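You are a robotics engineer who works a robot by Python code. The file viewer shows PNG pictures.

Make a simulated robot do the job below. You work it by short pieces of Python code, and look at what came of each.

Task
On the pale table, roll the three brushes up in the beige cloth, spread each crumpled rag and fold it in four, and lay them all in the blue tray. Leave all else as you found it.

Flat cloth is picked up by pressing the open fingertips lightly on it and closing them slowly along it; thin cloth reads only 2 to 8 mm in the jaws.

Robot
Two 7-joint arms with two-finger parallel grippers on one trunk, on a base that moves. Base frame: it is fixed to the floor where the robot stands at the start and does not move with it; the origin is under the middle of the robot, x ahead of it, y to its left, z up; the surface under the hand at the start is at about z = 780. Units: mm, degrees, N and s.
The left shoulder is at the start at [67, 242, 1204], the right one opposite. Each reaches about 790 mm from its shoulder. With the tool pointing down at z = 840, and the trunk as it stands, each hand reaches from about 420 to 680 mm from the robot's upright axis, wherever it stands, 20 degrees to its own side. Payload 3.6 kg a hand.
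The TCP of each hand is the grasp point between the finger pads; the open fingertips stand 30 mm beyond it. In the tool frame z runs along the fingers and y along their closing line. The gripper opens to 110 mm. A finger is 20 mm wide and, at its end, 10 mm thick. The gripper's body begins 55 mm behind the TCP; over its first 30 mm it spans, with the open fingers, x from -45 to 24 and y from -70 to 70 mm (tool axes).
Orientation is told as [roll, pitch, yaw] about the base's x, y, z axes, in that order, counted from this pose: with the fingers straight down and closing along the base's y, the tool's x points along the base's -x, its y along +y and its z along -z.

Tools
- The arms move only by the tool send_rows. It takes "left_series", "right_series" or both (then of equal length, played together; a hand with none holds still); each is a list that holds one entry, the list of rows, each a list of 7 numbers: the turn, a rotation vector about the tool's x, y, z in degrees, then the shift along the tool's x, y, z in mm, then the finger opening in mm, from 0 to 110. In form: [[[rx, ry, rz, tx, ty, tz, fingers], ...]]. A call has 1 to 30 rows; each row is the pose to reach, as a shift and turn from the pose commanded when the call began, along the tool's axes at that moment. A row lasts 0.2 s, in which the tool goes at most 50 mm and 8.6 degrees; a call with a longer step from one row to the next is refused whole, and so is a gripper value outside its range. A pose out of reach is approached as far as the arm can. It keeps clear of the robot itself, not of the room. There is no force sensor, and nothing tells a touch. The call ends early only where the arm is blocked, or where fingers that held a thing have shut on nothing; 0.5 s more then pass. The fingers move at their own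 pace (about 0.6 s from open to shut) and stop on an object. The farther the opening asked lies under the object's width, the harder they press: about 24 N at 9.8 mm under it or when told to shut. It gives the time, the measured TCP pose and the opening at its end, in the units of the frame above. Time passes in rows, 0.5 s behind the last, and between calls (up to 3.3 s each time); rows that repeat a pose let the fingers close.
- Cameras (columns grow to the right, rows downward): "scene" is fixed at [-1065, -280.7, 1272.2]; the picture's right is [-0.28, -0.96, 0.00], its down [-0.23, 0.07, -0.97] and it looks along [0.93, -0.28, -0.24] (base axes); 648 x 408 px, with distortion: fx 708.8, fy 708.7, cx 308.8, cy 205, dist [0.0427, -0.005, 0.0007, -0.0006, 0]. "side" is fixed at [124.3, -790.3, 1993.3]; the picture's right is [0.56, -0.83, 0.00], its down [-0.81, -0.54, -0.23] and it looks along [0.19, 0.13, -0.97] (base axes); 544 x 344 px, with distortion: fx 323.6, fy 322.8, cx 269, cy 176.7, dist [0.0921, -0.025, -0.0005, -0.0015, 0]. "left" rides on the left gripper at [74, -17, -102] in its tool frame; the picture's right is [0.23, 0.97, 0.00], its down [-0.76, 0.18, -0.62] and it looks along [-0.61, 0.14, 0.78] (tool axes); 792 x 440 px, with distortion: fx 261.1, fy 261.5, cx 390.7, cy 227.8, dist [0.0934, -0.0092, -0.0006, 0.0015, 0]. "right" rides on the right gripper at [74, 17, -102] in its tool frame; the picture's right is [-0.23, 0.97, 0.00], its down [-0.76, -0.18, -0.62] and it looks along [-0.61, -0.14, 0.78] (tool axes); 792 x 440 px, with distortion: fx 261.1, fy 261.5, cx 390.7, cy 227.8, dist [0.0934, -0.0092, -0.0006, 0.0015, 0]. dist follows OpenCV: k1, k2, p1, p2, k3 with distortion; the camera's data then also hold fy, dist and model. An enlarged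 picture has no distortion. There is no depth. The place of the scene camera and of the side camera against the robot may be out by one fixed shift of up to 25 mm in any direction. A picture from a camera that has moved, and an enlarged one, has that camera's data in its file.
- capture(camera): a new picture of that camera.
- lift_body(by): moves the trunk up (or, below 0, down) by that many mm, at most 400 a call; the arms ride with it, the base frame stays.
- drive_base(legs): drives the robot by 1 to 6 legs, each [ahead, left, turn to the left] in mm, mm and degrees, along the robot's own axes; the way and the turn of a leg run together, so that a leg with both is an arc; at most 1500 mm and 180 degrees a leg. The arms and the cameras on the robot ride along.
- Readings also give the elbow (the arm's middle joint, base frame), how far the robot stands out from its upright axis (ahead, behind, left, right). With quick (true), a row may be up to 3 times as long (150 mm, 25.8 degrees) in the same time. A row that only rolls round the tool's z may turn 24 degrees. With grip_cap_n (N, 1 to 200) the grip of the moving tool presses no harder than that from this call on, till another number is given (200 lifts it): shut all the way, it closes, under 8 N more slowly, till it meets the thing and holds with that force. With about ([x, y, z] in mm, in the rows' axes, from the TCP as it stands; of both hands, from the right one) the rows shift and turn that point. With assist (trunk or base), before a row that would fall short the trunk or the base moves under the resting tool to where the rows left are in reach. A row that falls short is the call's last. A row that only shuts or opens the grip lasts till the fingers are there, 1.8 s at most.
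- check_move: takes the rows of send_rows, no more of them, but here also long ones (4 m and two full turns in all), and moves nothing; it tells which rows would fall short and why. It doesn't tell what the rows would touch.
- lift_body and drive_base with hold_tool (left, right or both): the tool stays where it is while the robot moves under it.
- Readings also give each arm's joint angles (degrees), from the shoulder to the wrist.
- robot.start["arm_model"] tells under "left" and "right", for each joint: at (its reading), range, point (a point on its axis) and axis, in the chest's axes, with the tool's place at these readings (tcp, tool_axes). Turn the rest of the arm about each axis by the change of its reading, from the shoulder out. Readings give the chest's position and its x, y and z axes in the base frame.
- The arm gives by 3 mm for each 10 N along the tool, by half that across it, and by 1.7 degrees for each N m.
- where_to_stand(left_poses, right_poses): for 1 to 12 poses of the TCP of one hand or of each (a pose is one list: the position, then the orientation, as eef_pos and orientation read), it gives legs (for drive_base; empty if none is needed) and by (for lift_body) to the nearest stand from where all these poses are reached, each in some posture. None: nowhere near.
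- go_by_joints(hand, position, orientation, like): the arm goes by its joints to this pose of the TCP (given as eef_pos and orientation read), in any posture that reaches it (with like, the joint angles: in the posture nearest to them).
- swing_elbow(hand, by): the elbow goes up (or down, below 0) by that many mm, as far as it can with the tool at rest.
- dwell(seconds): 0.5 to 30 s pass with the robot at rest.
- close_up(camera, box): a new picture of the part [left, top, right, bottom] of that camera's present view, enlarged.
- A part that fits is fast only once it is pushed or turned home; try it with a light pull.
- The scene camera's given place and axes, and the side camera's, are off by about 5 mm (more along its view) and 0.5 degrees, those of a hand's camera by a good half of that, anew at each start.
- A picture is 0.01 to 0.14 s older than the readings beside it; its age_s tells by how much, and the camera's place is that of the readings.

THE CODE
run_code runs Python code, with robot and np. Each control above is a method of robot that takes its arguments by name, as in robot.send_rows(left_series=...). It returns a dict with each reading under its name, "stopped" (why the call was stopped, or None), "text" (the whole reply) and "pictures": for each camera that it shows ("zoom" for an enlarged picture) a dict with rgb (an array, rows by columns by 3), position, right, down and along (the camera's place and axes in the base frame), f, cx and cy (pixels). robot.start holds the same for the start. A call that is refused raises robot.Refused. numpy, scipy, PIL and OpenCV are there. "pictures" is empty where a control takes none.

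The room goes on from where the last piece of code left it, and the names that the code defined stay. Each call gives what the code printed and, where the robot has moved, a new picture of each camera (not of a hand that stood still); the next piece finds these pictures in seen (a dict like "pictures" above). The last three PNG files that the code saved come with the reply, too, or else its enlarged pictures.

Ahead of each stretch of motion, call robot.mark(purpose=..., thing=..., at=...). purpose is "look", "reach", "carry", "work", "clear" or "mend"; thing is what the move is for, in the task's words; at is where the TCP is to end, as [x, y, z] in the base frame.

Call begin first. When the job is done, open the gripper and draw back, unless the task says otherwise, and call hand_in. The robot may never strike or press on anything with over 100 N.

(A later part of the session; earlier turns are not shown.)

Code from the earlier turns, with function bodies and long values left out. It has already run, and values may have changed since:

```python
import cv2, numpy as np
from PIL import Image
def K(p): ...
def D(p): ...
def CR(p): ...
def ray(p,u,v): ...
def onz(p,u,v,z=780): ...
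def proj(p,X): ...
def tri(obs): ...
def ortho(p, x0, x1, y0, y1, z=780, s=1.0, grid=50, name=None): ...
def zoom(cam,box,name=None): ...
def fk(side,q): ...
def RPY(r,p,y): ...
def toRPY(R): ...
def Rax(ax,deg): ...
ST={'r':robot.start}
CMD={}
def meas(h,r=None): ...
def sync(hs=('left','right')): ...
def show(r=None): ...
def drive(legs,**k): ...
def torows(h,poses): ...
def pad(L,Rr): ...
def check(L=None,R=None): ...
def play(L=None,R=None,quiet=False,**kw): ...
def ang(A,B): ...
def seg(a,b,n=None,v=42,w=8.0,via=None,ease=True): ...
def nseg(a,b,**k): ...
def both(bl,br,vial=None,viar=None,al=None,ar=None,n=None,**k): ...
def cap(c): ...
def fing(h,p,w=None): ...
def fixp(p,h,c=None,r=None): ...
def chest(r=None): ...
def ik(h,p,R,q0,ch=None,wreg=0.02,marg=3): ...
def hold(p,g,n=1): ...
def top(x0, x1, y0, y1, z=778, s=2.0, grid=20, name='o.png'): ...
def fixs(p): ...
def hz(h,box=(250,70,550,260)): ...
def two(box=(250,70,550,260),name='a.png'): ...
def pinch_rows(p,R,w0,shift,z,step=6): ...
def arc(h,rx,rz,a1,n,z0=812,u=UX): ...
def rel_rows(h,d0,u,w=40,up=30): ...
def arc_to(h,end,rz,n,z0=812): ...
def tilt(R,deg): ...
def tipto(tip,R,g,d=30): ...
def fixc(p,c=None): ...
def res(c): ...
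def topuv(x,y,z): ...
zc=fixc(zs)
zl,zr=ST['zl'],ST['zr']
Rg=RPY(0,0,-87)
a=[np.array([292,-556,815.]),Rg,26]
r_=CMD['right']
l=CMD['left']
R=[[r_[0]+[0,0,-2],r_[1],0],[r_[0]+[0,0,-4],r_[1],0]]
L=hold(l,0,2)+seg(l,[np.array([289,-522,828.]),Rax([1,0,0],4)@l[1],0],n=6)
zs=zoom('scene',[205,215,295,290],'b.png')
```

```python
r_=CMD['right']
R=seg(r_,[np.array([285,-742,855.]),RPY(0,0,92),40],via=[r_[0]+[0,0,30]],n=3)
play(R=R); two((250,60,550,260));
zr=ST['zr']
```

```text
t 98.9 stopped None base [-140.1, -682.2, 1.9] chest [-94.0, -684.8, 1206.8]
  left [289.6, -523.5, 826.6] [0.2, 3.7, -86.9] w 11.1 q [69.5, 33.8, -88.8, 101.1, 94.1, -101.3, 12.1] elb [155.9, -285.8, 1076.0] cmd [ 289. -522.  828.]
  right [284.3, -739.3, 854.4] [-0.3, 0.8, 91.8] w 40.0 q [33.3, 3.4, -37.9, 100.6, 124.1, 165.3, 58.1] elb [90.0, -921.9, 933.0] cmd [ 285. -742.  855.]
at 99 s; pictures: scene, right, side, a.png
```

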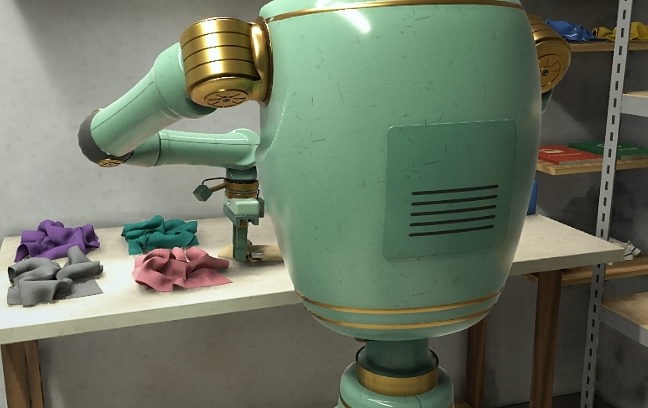

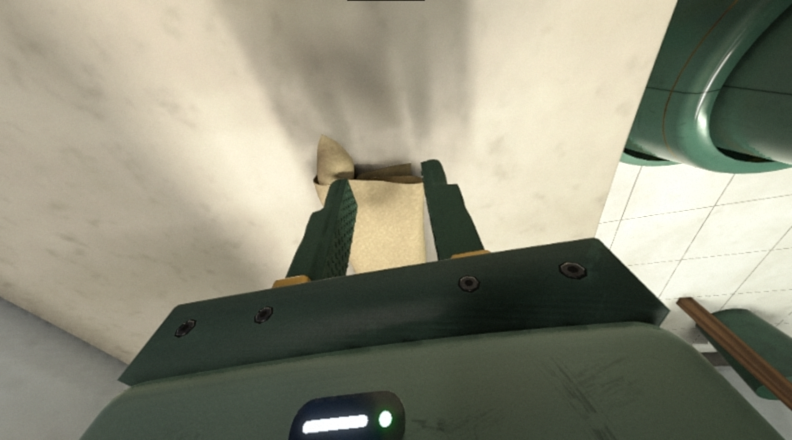

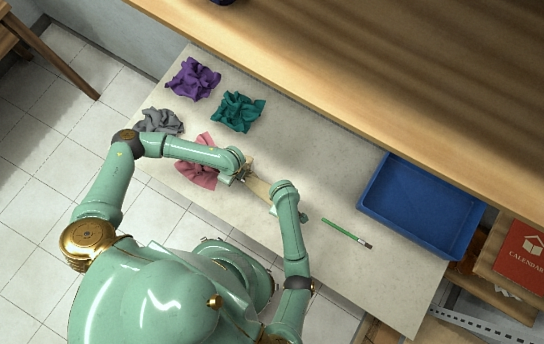

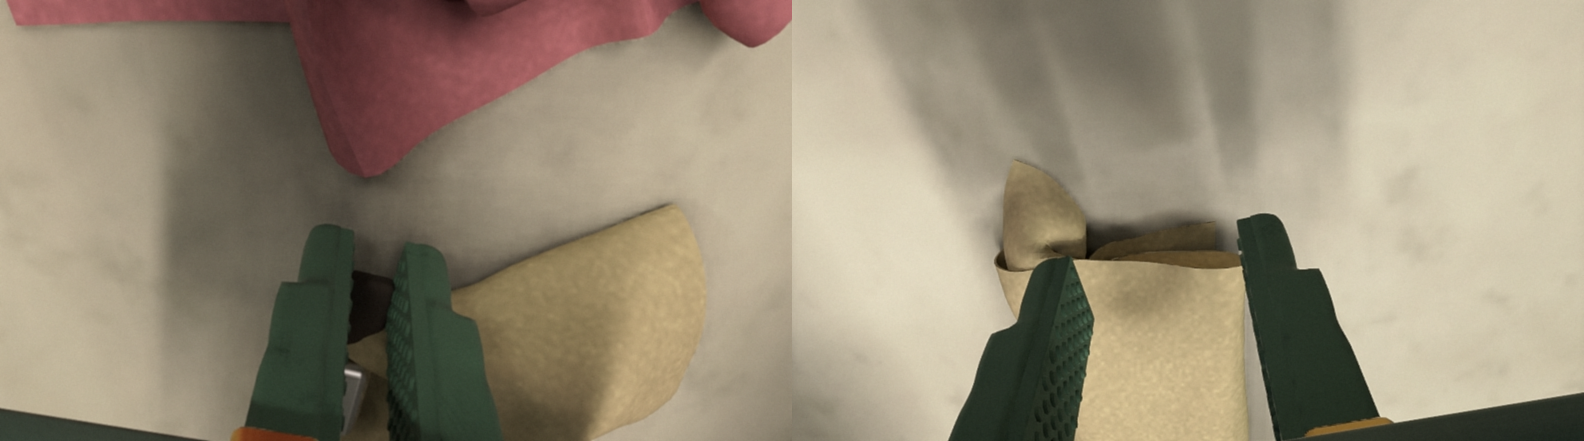

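```python
print([onz(zr,u-792,v,797).round(1) for u,v in[(997,265),(1100,260),(1243,268)]],onz(zr,1017-792,160,785).round(1))
g=[np.array([300,-727,813.]),RPY(0,0,88),96]
R=seg(CMD['right'],g,via=[[300,-727,855]],n=4); R[1][2]=R[2][2]=96
R+=hold(g,50)+hold(g,0,2)
play(R=R,grip_cap_n=7); two((250,60,550,260)); top(200,400,-900,-480,z=790,s=3,grid=20);
```

```text
[array([ 336.1, -737.4,  797. ]), array([ 305.3, -733.2,  797. ]), array([ 263.8, -722.5,  797. ])] [ 323.1 -762.8  785. ]
t 105.8 stopped None base [-140.1, -682.2, 1.9] chest [-94.0, -684.8, 1206.7]
  left [289.6, -523.5, 826.6] [0.2, 3.7, -86.9] w 11.1 q [69.5, 33.8, -88.8, 101.1, 94.2, -101.3, 12.1] elb [155.9, -285.8, 1076.0] cmd [ 289. -522.  828.]
  right [299.5, -724.6, 811.8] [-0.2, 0.2, 88.1] w 23.2 q [27.2, -7.7, -27.4, 90.6, 124.5, 145.1, 65.1] elb [59.2, -866.9, 924.0] cmd [ 300. -727.  813.]
at 106 s; pictures: scene, right, side, a.png, o.png
```

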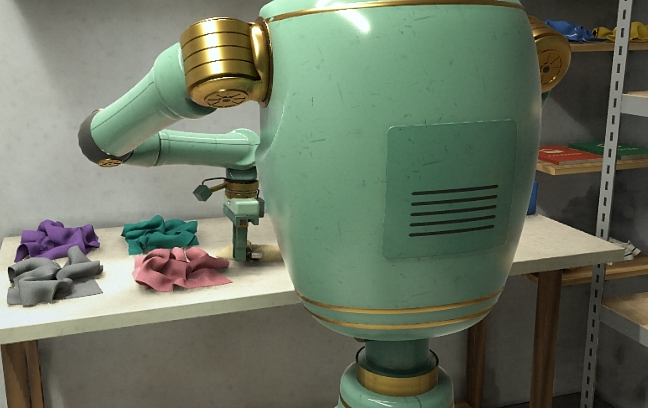

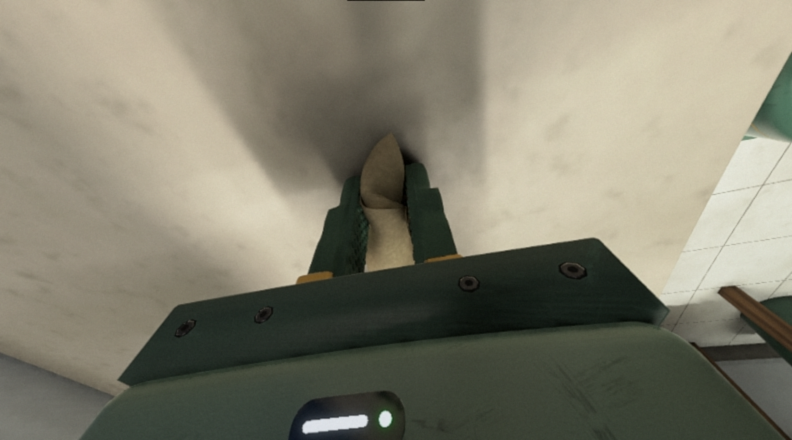

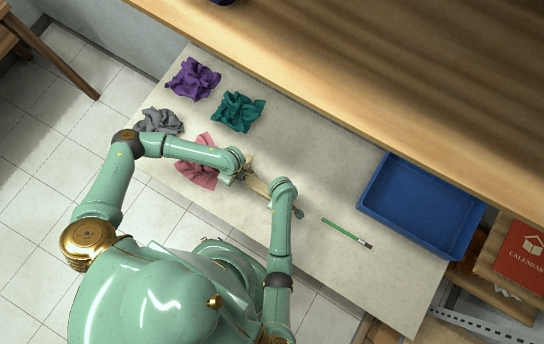

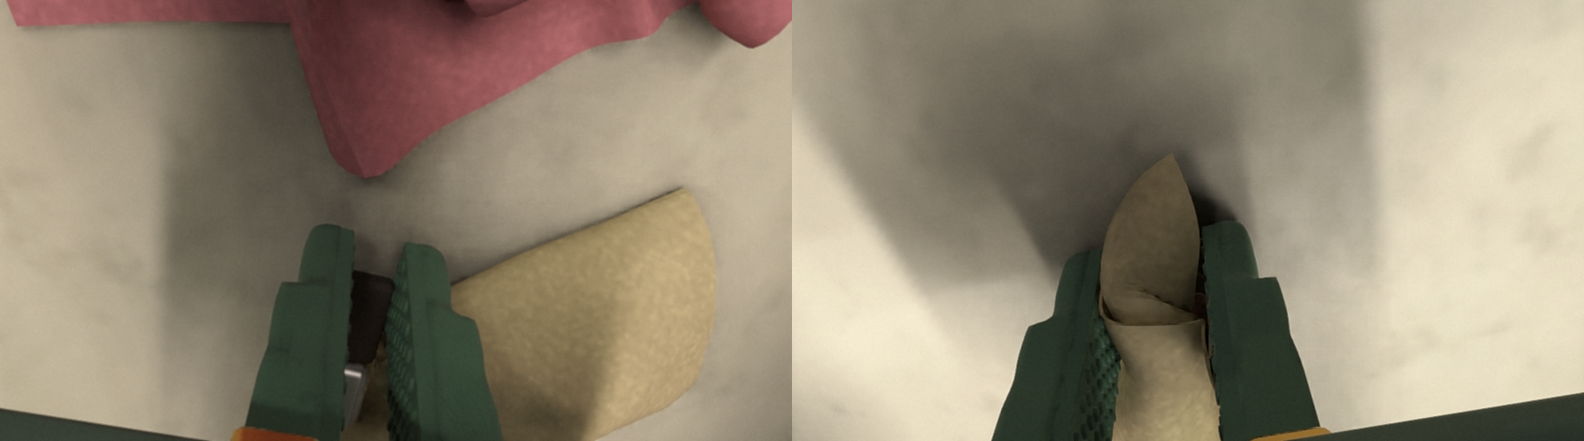

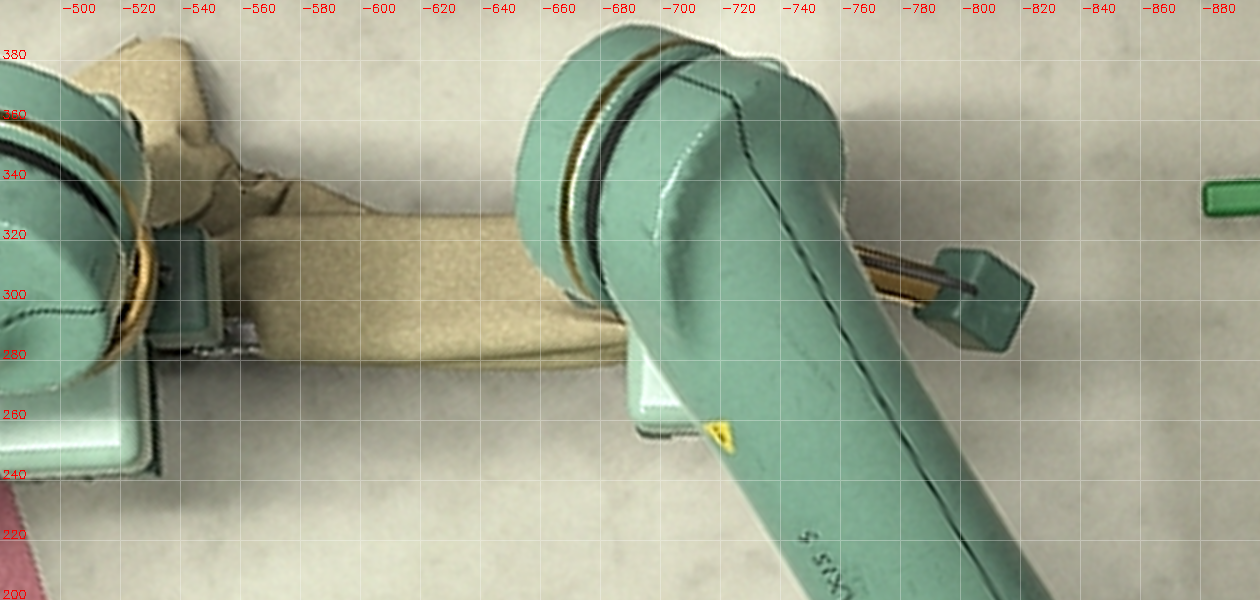

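```python
r_=CMD['right']
R=seg(r_,[np.array([304,-785,818.]),r_[1],0],n=7)
play(R=R); two((250,60,550,260)); top(200,400,-900,-480,z=790,s=3,grid=20); zs=zoom('scene',[205,215,295,290],'b.png');
```

```text
t 107.6 stopped None base [-140.1, -682.2, 1.9] chest [-93.8, -684.9, 1206.3]
  left [289.6, -523.6, 826.6] [0.2, 3.7, -86.9] w 11.1 q [69.6, 33.8, -88.8, 101.2, 94.2, -101.4, 12.2] elb [157.1, -286.1, 1076.0] cmd [ 289. -522.  828.]
  right [304.1, -782.5, 817.1] [-0.3, 0.3, 88.2] w 1.9 q [26.8, 0.8, -25.4, 96.7, 127.2, 150.1, 59.3] elb [61.0, -912.8, 918.0] cmd [ 304. -785.  818.]
at 108 s; pictures: scene, right, side, a.png, o.png, b.png
```

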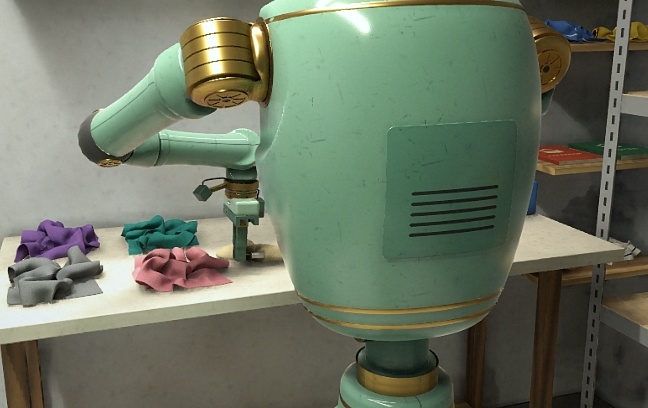

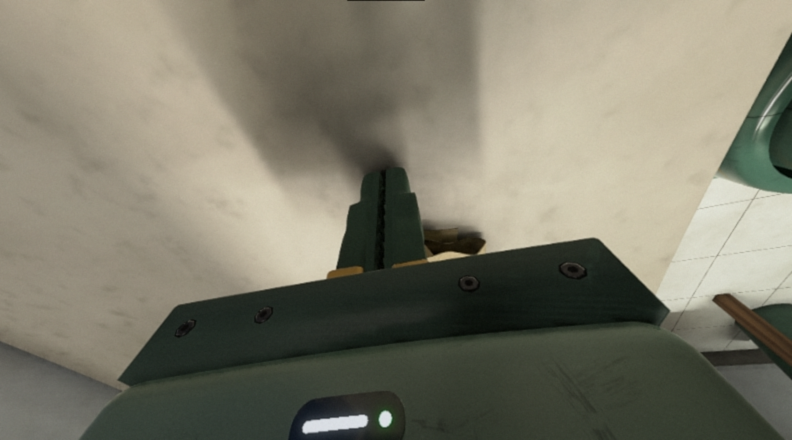

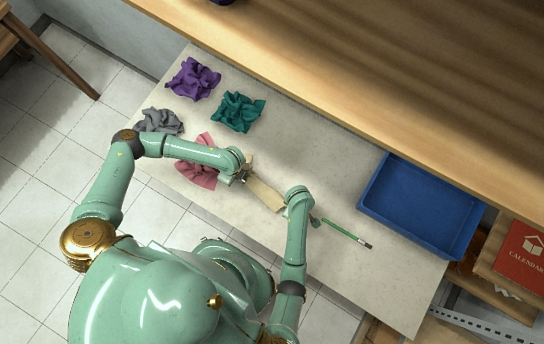

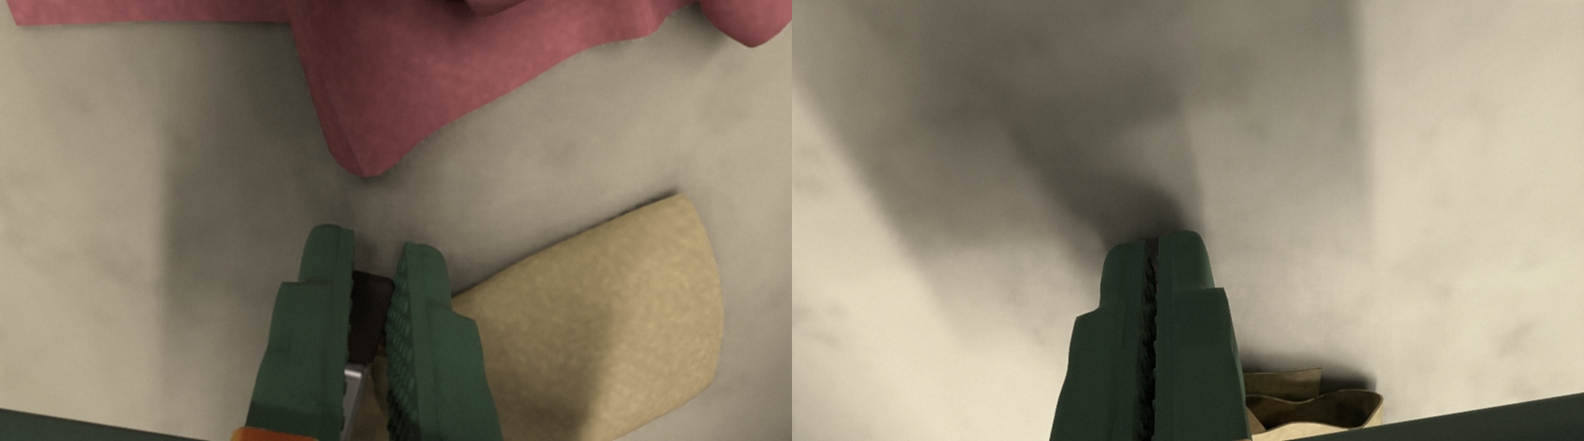

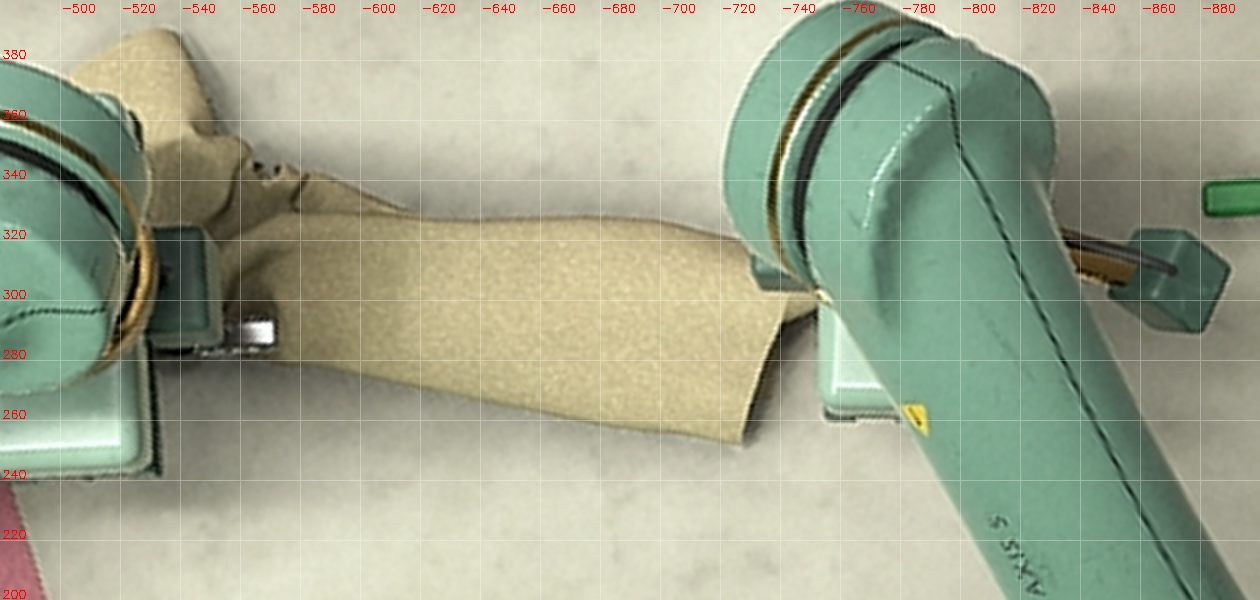

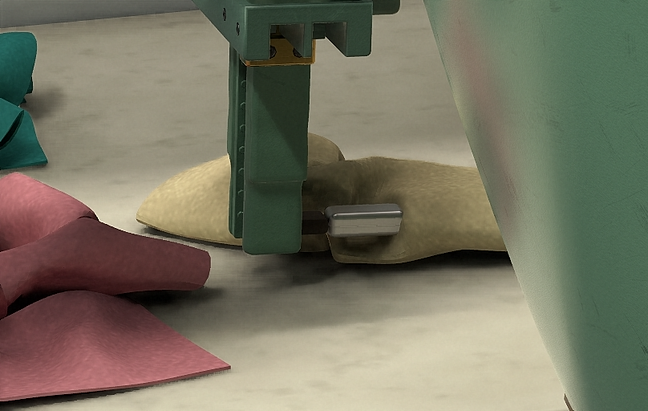

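```python
r_=CMD['right']
R=hold(r_,0)+seg(r_,[np.array([292,-865,830.]),r_[1],0],n=8)
play(R=R,grip_cap_n=200); two((250,60,550,260)); top(200,400,-900,-480,z=790,s=3,grid=20); zs=zoom('scene',[205,215,295,290],'b.png');
```

```text
t 110.0 stopped None base [-140.1, -682.2, 1.9] chest [-93.9, -684.8, 1206.8]
  left [289.8, -524.2, 826.7] [0.2, 3.6, -86.9] w 11.1 q [69.5, 33.8, -88.7, 101.2, 94.1, -101.2, 12.0] elb [156.1, -286.1, 1076.1] cmd [ 289. -522.  828.]
  right [292.0, -862.4, 829.8] [-0.4, 0.3, 88.3] w 1.9 q [24.0, 13.3, -21.7, 106.3, 132.7, 156.0, 53.4] elb [48.0, -984.0, 919.0] cmd [ 292. -865.  830.]
at 110 s; pictures: scene, right, side, a.png, o.png, b.png
```

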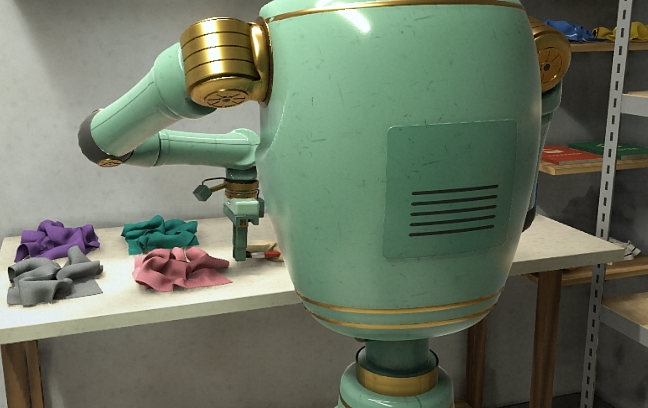

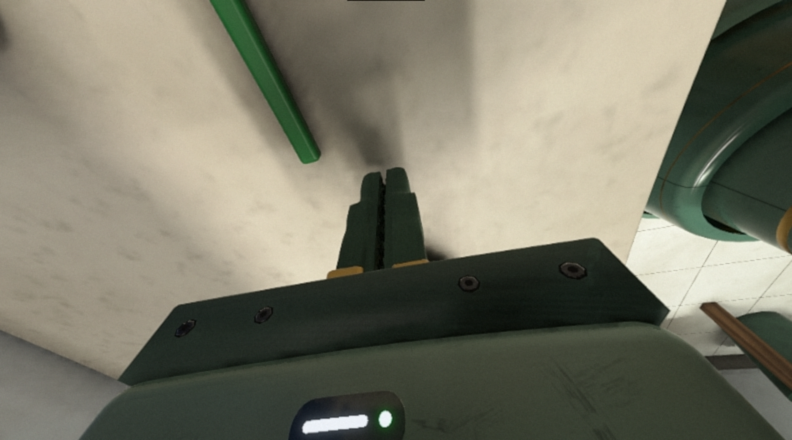

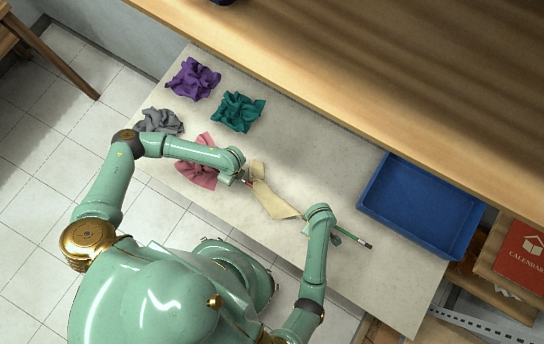

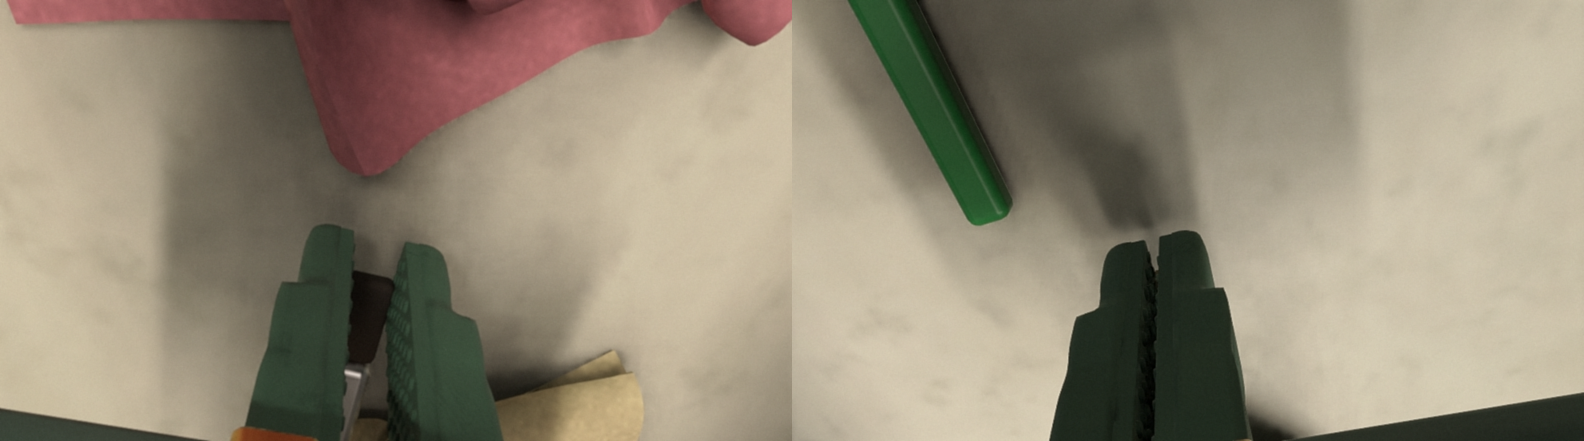

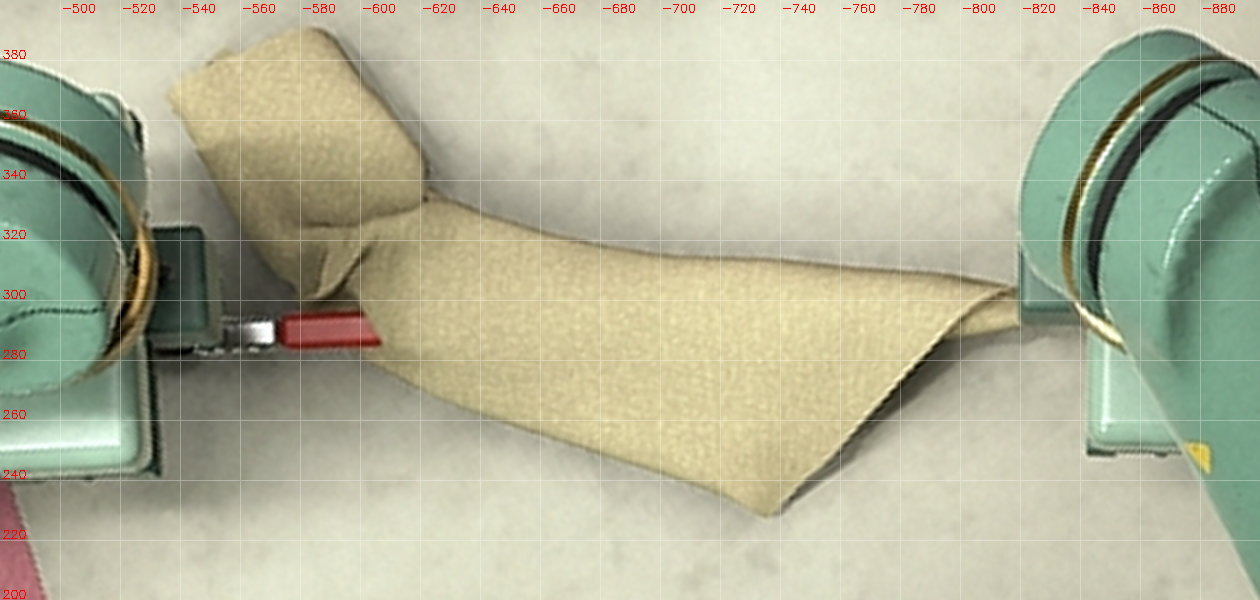

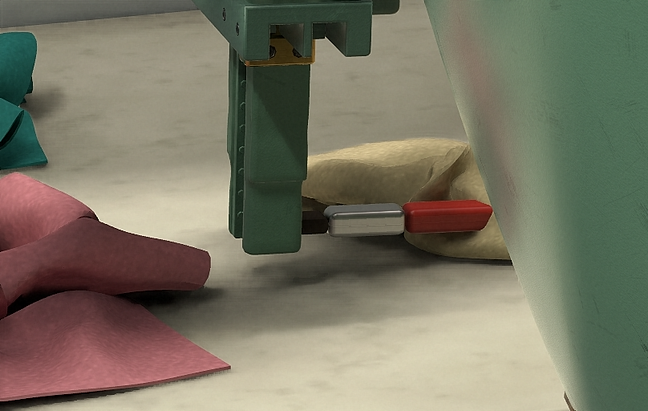

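```python
r_=CMD['right']
R=seg(r_,[np.array([268,-1005,835.]),r_[1],0],n=9)
play(R=R); top(160,440,-1080,-480,z=790,s=2.4,grid=20);
```

```text
t 112.6 stopped None base [-140.1, -682.2, 1.9] chest [-93.9, -685.0, 1206.4]
  left [289.7, -523.7, 826.5] [0.2, 3.8, -86.9] w 11.1 q [69.6, 33.8, -88.8, 101.2, 94.2, -101.4, 12.2] elb [157.0, -286.0, 1075.8] cmd [ 289. -522.  828.]
  right [267.8, -1002.7, 836.3] [-0.5, 0.5, 88.3] w 1.9 q [14.3, 25.7, -3.1, 112.0, 143.8, 153.0, 42.1] elb [0.1, -1058.0, 928.1] cmd [  268. -1005.   835.]
at 113 s; pictures: scene, right, side, o.png
```

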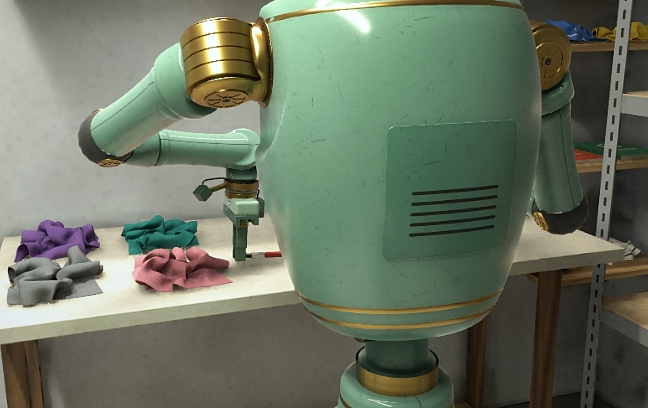

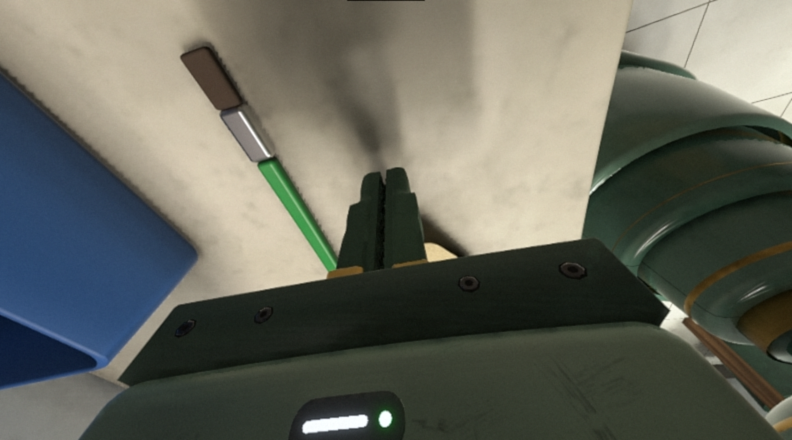

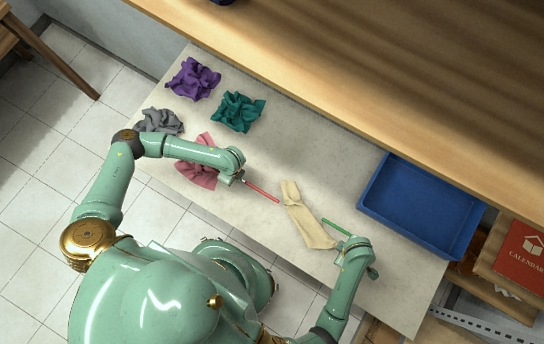

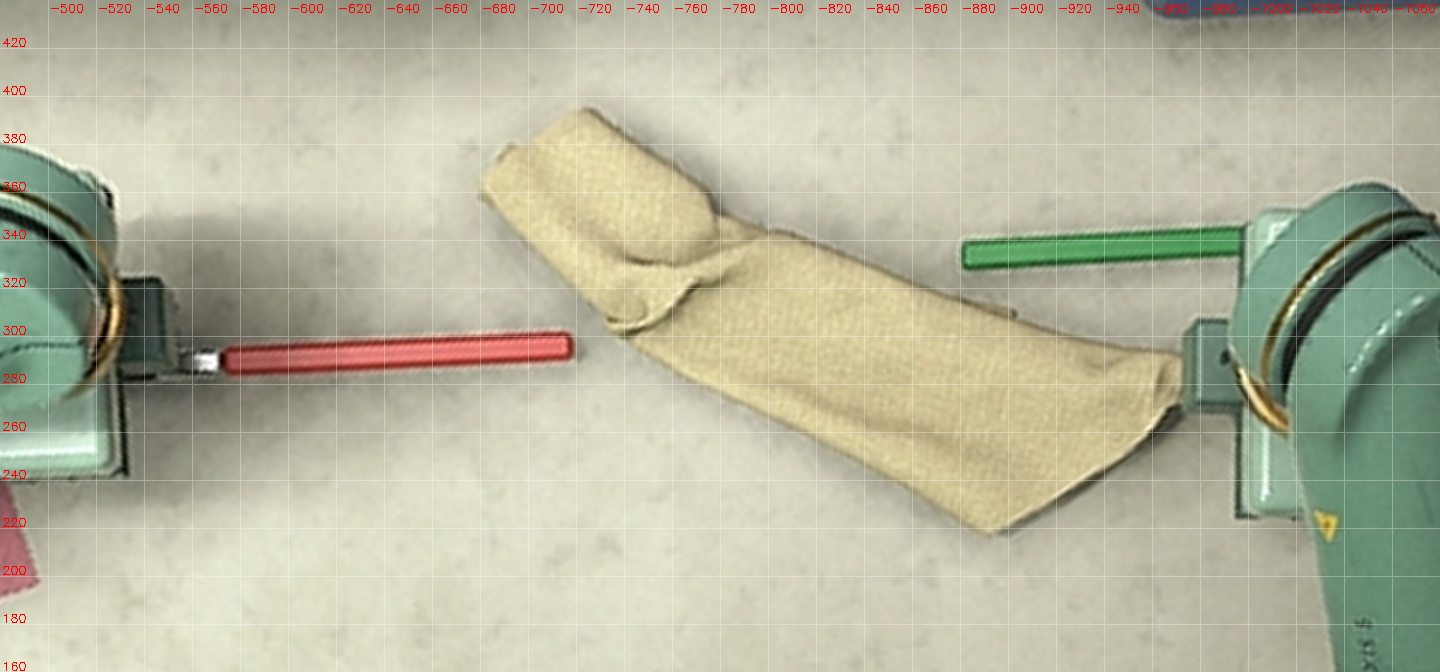

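```python
robot.mark(purpose='mend',thing='red brush',at=[215,-535,817])
l=CMD['left']
b=[np.array([215,-535,817.5]),RPY(0,0,2),0]
L=seg(l,b,via=[[270,-535,860],[215,-535,850]])
print(len(L)); check(L)
r_=CMD['right']
for tl in (-30,-45,-60):
    Rr=seg(r_,[np.array([340,-830,1100.]),tilt(RPY(0,0,88),tl),0],via=[[290,-950,980]]); print(tl); check(R=Rr)
```

```text
13
every row is in reach
-30
every row is in reach
-45
every row is in reach
-60
every row is in reach
at 113 s; pictures: scene, side
```

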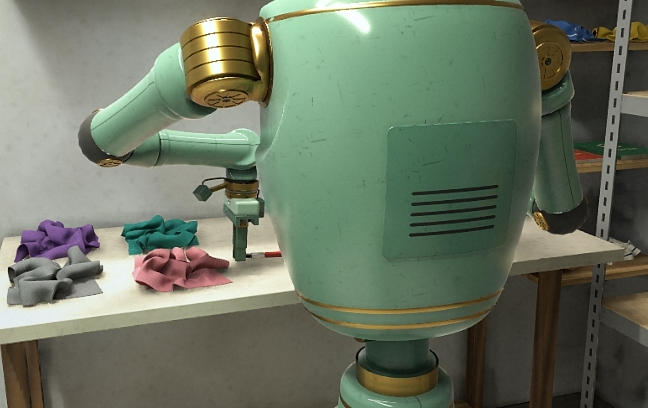

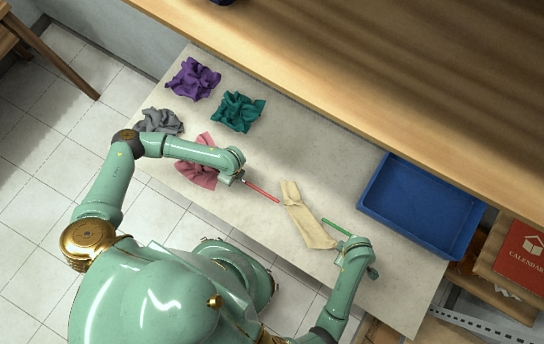

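```python
b=[np.array([215,-535,813.5]),RPY(0,0,2),0]
L=seg(l,b,via=[[270,-535,870],[215,-535,850]])+hold(b,24)
L+=seg(L[-1],[np.array([215,-545,880.]),RPY(0,0,-20),36],n=3)
play(L);
robot.mark(purpose='mend',thing='beige cloth',at=[330,-850,1010])
r_=CMD['right']
R=seg(r_,[np.array([335,-860,1010.]),tilt(RPY(0,0,88),-35),0],via=[[285,-975,950]],v=26)
play(R=R); top(140,500,-1080,-480,z=790,s=2.2,grid=20);
```

```text
t 116.9 stopped None base [-140.1, -682.2, 1.9] chest [-93.9, -685.1, 1206.8]
  left [215.4, -546.7, 878.5] [-0.3, -0.1, -19.9] w 35.9 q [74.3, 38.3, -91.9, 122.0, 98.5, -103.6, 95.5] elb [153.0, -265.2, 1100.9] cmd [ 215. -545.  880.]
  right [267.8, -1003.3, 835.7] [-0.4, 0.5, 88.3] w 1.9 q [14.3, 25.6, -3.0, 111.8, 143.7, 152.8, 42.0] elb [0.1, -1057.0, 927.9] cmd [  268. -1005.   835.]
t 119.4 stopped None base [-140.1, -682.2, 1.9] chest [-93.9, -684.8, 1206.6]
  left [215.6, -546.5, 878.4] [-0.2, 0.0, -19.8] w 35.9 q [74.4, 38.3, -91.9, 121.9, 98.6, -103.7, 95.7] elb [154.1, -265.0, 1100.0] cmd [ 215. -545.  880.]
  right [334.8, -855.8, 1010.1] [-35.2, -1.5, 88.5] w 1.9 q [35.3, 17.9, -24.3, 131.1, 125.5, 157.5, 58.5] elb [99.0, -1005.1, 950.9] cmd [ 335. -860. 1010.]
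at 120 s; pictures: scene, right, left, side, o.png
```

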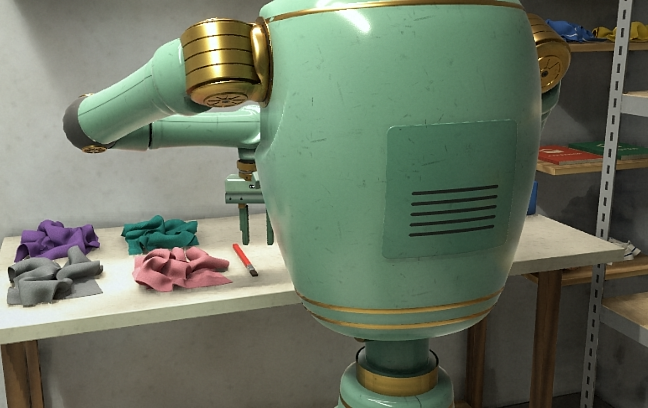

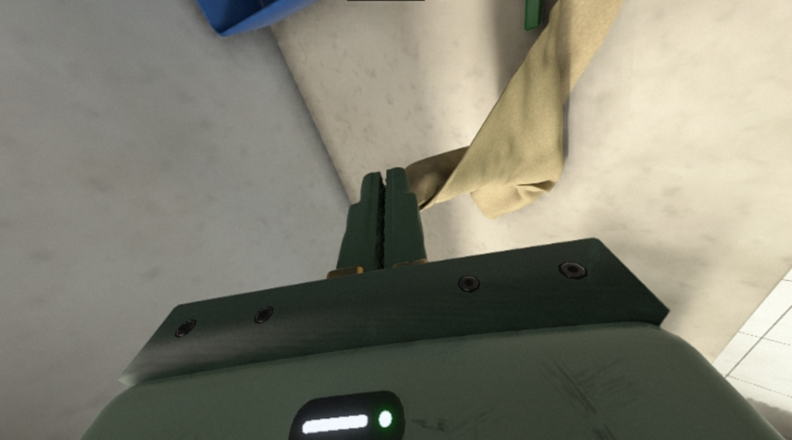

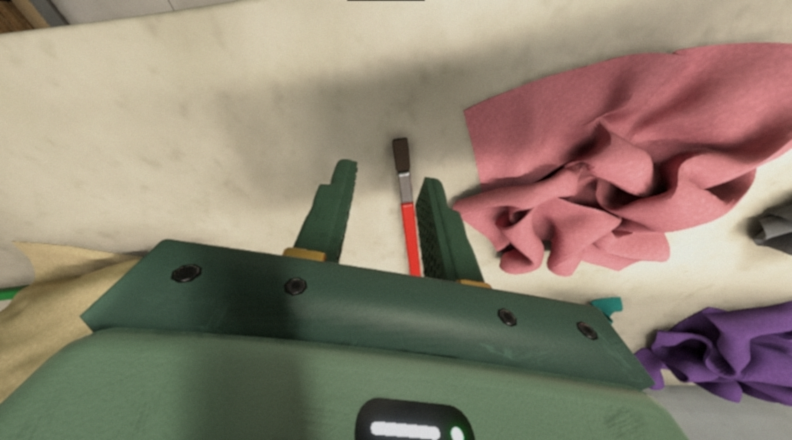

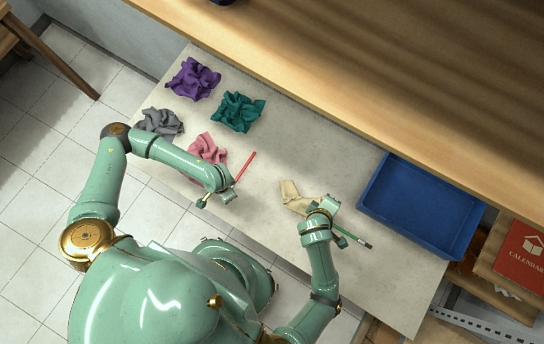

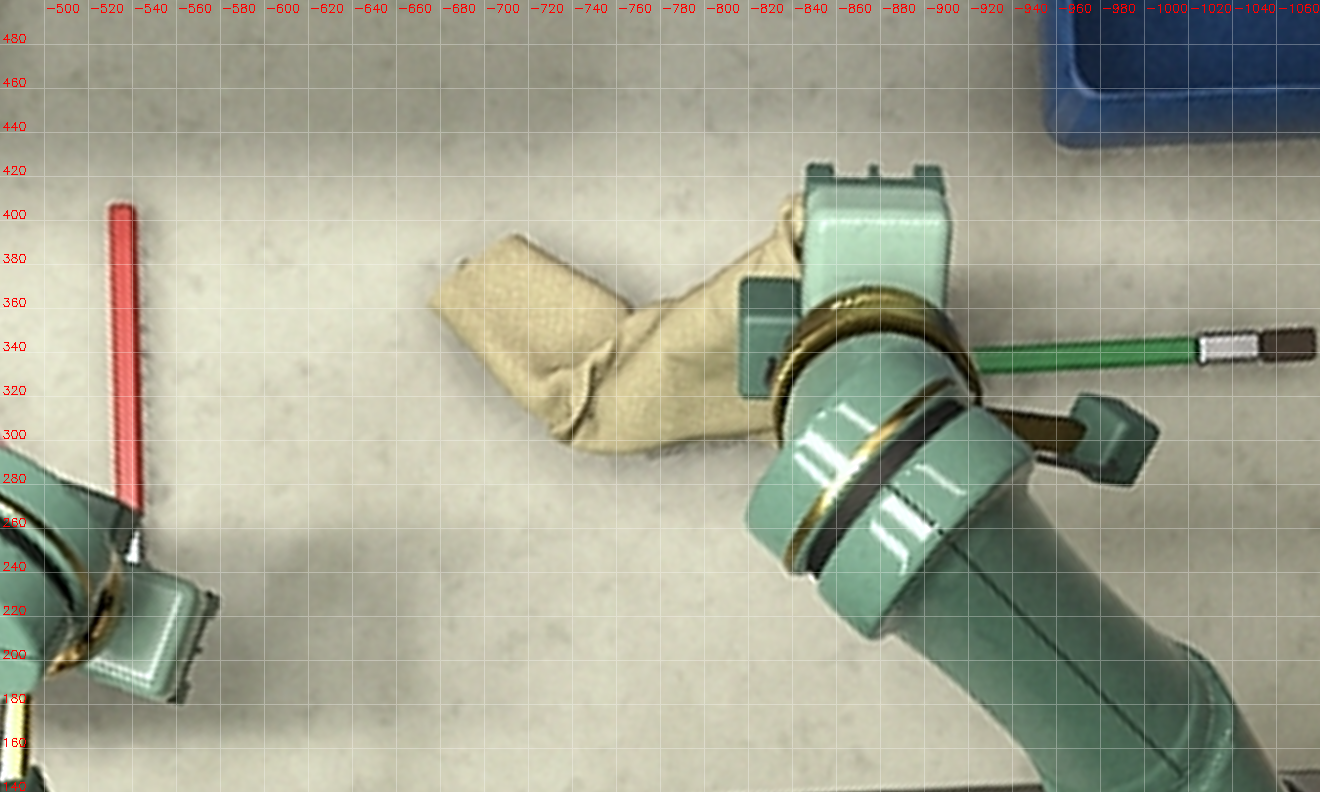

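```python
def resync(hs=('left','right')):
    for h in hs:
        m=meas(h); CMD[h]=[m[0],m[1],CMD[h][2]]
resync()
r_=CMD['right']
R=seg(r_,[np.array([335,-800,1150.]),tilt(RPY(0,0,88),-62),0],v=24,w=5)
check(R=R); play(R=R); top(140,600,-1000,-560,z=790,s=2.0,grid=20);
```

```text
every row is in reach
t 121.7 stopped None base [-140.1, -682.2, 1.9] chest [-93.8, -684.9, 1206.7]
  left [215.8, -546.6, 878.6] [-0.2, 0.0, -19.8] w 35.9 q [74.4, 38.3, -91.9, 121.9, 98.6, -103.7, 95.6] elb [154.1, -264.9, 1101.2] cmd [ 215.6 -546.5  878.4]
  right [334.8, -800.8, 1149.2] [-61.8, -3.7, 90.3] w 1.9 q [53.4, 14.9, -37.3, 139.3, 110.4, 161.4, 62.9] elb [170.9, -982.0, 1008.1] cmd [ 335. -800. 1150.]
at 122 s; pictures: scene, right, side, o.png
```

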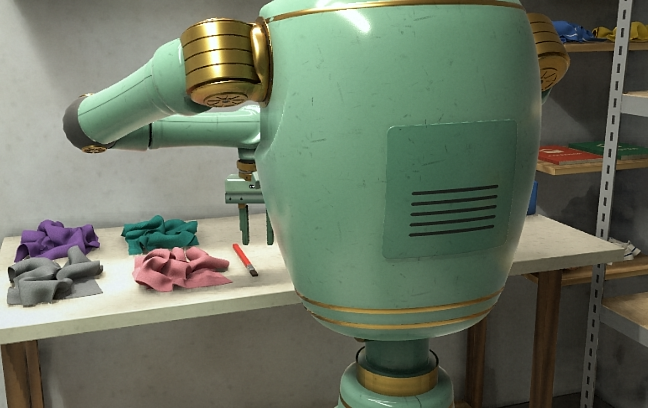

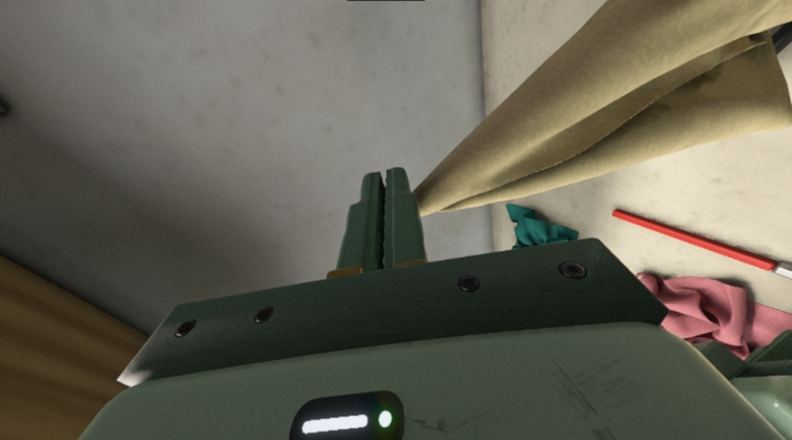

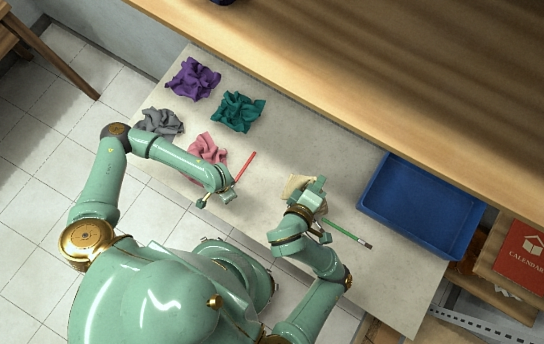

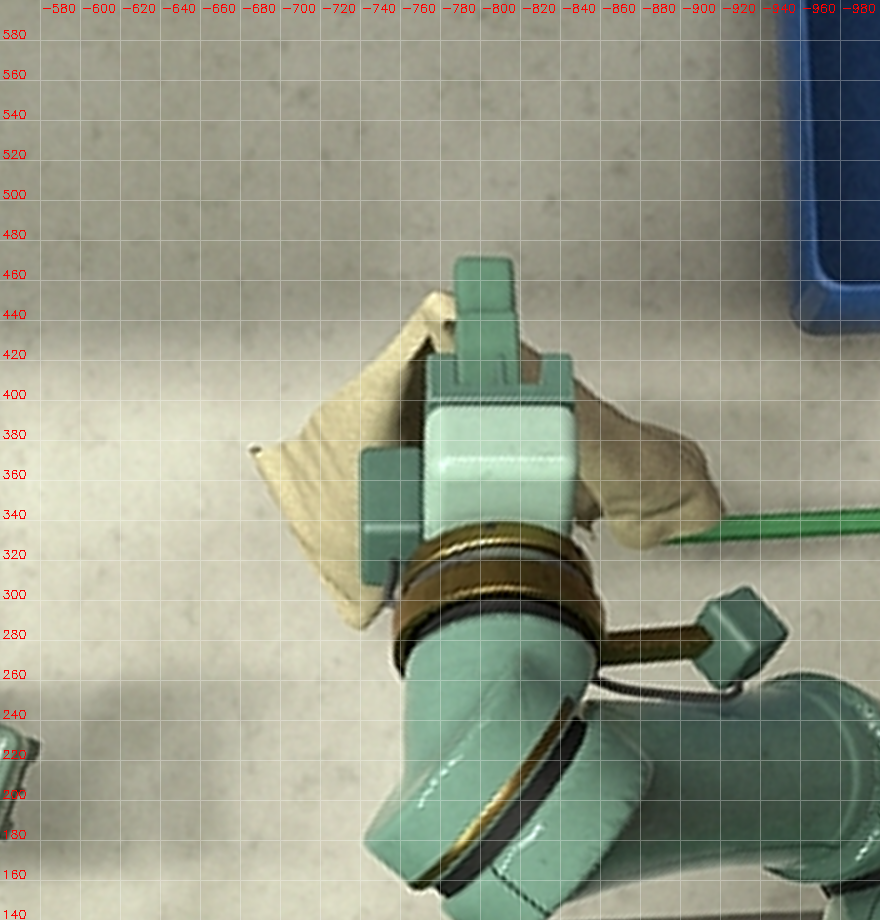

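```python
a=zoom('right',[632,0,792,150],'a.png'); b=zoom('left',[0,150,240,440],'b.png')
```

```text
at 126 s; pictures: a.png, b.png
```

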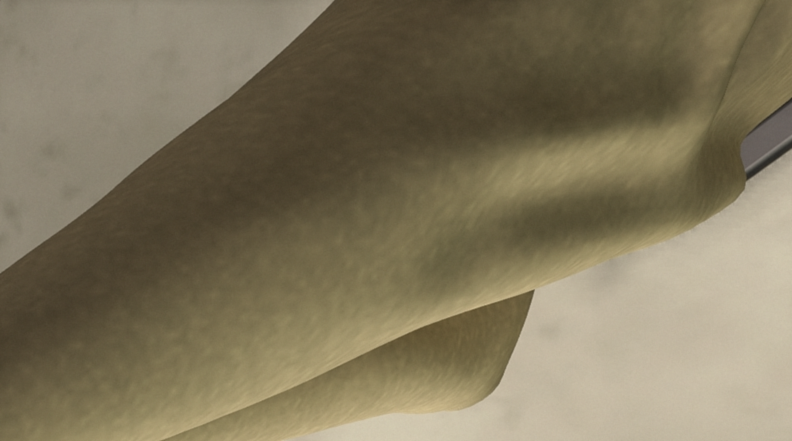

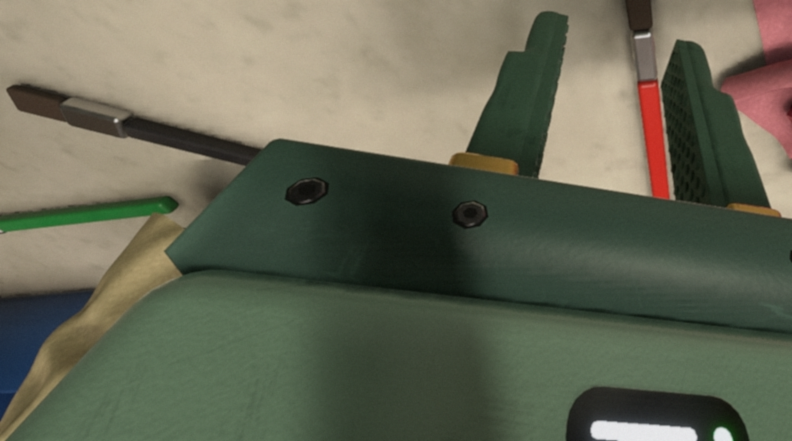

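```python
bf=fixp(b,'left'); print([onz(bf,u,v,783).round(1) for u,v in[(10,98),(125,127),(250,157),(175,205)]])
top(140,600,-1000,-560,z=783,s=2.0,grid=20);
Image.fromarray(np.hstack([cap('left')['rgb'],cap('right')['rgb']])).save('a.png')
```

```text
[array([ 242.5, -900. ,  783. ]), array([ 269.5, -852.6,  783. ]), array([ 301.1, -794. ,  783. ]), array([ 338.6, -878. ,  783. ])]
at 128 s; pictures: o.png, a.png
```

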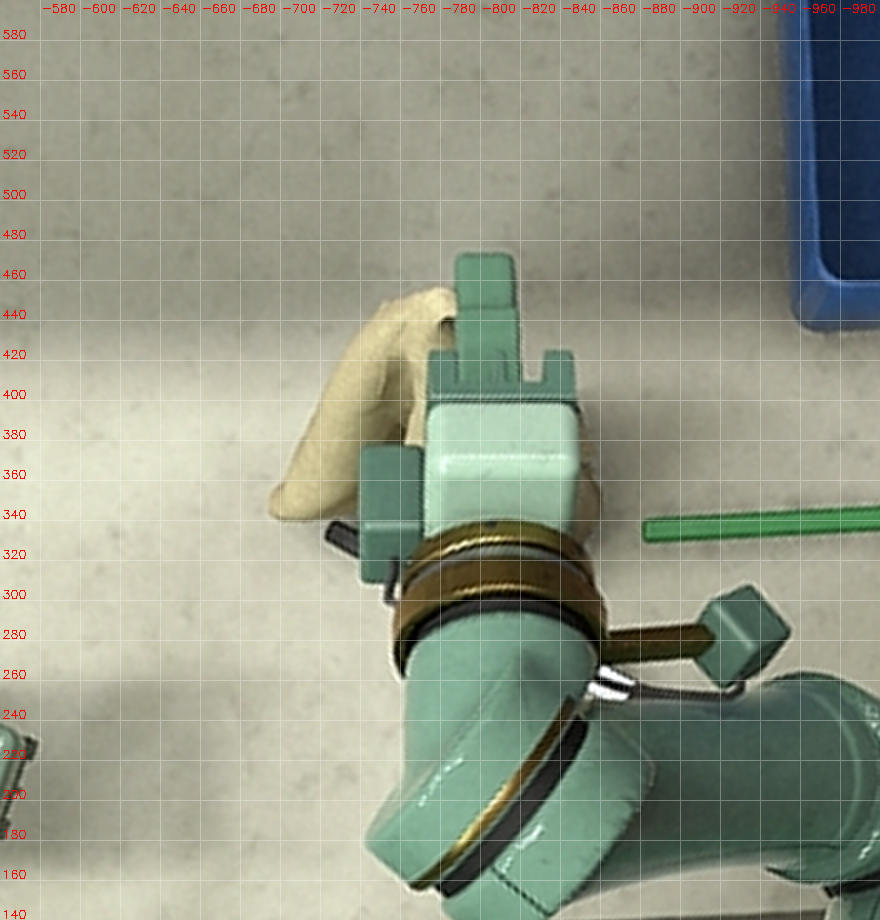

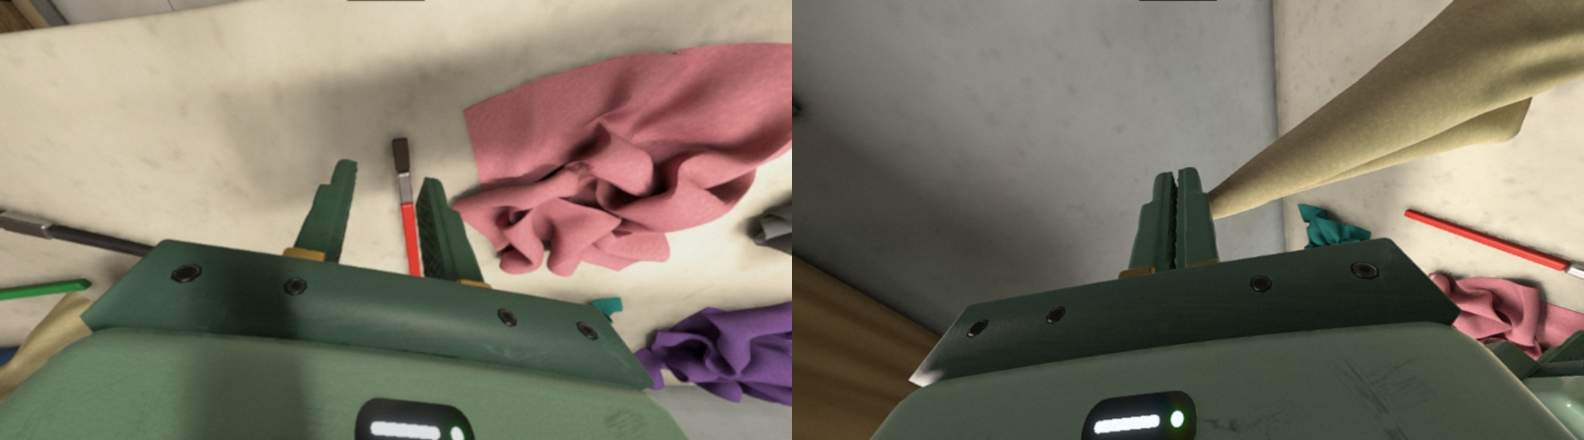

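```python
resync()
robot.mark(purpose='mend',thing='black brush',at=[310,-769,811])
br=[np.array([470,-850,1185.]),tilt(RPY(0,0,90),-68),0]
bl=[np.array([310,-769,862.]),RPY(0,0,-117.6),36]
L,R=both(bl,br,vial=[[240,-640,900]]); 
R=seg(CMD['right'],br,n=8); L,R=pad(L,R)
print(len(L)); check(L,R);
```

```text
14
every row is in reach
at 128 s; pictures: scene, side
```

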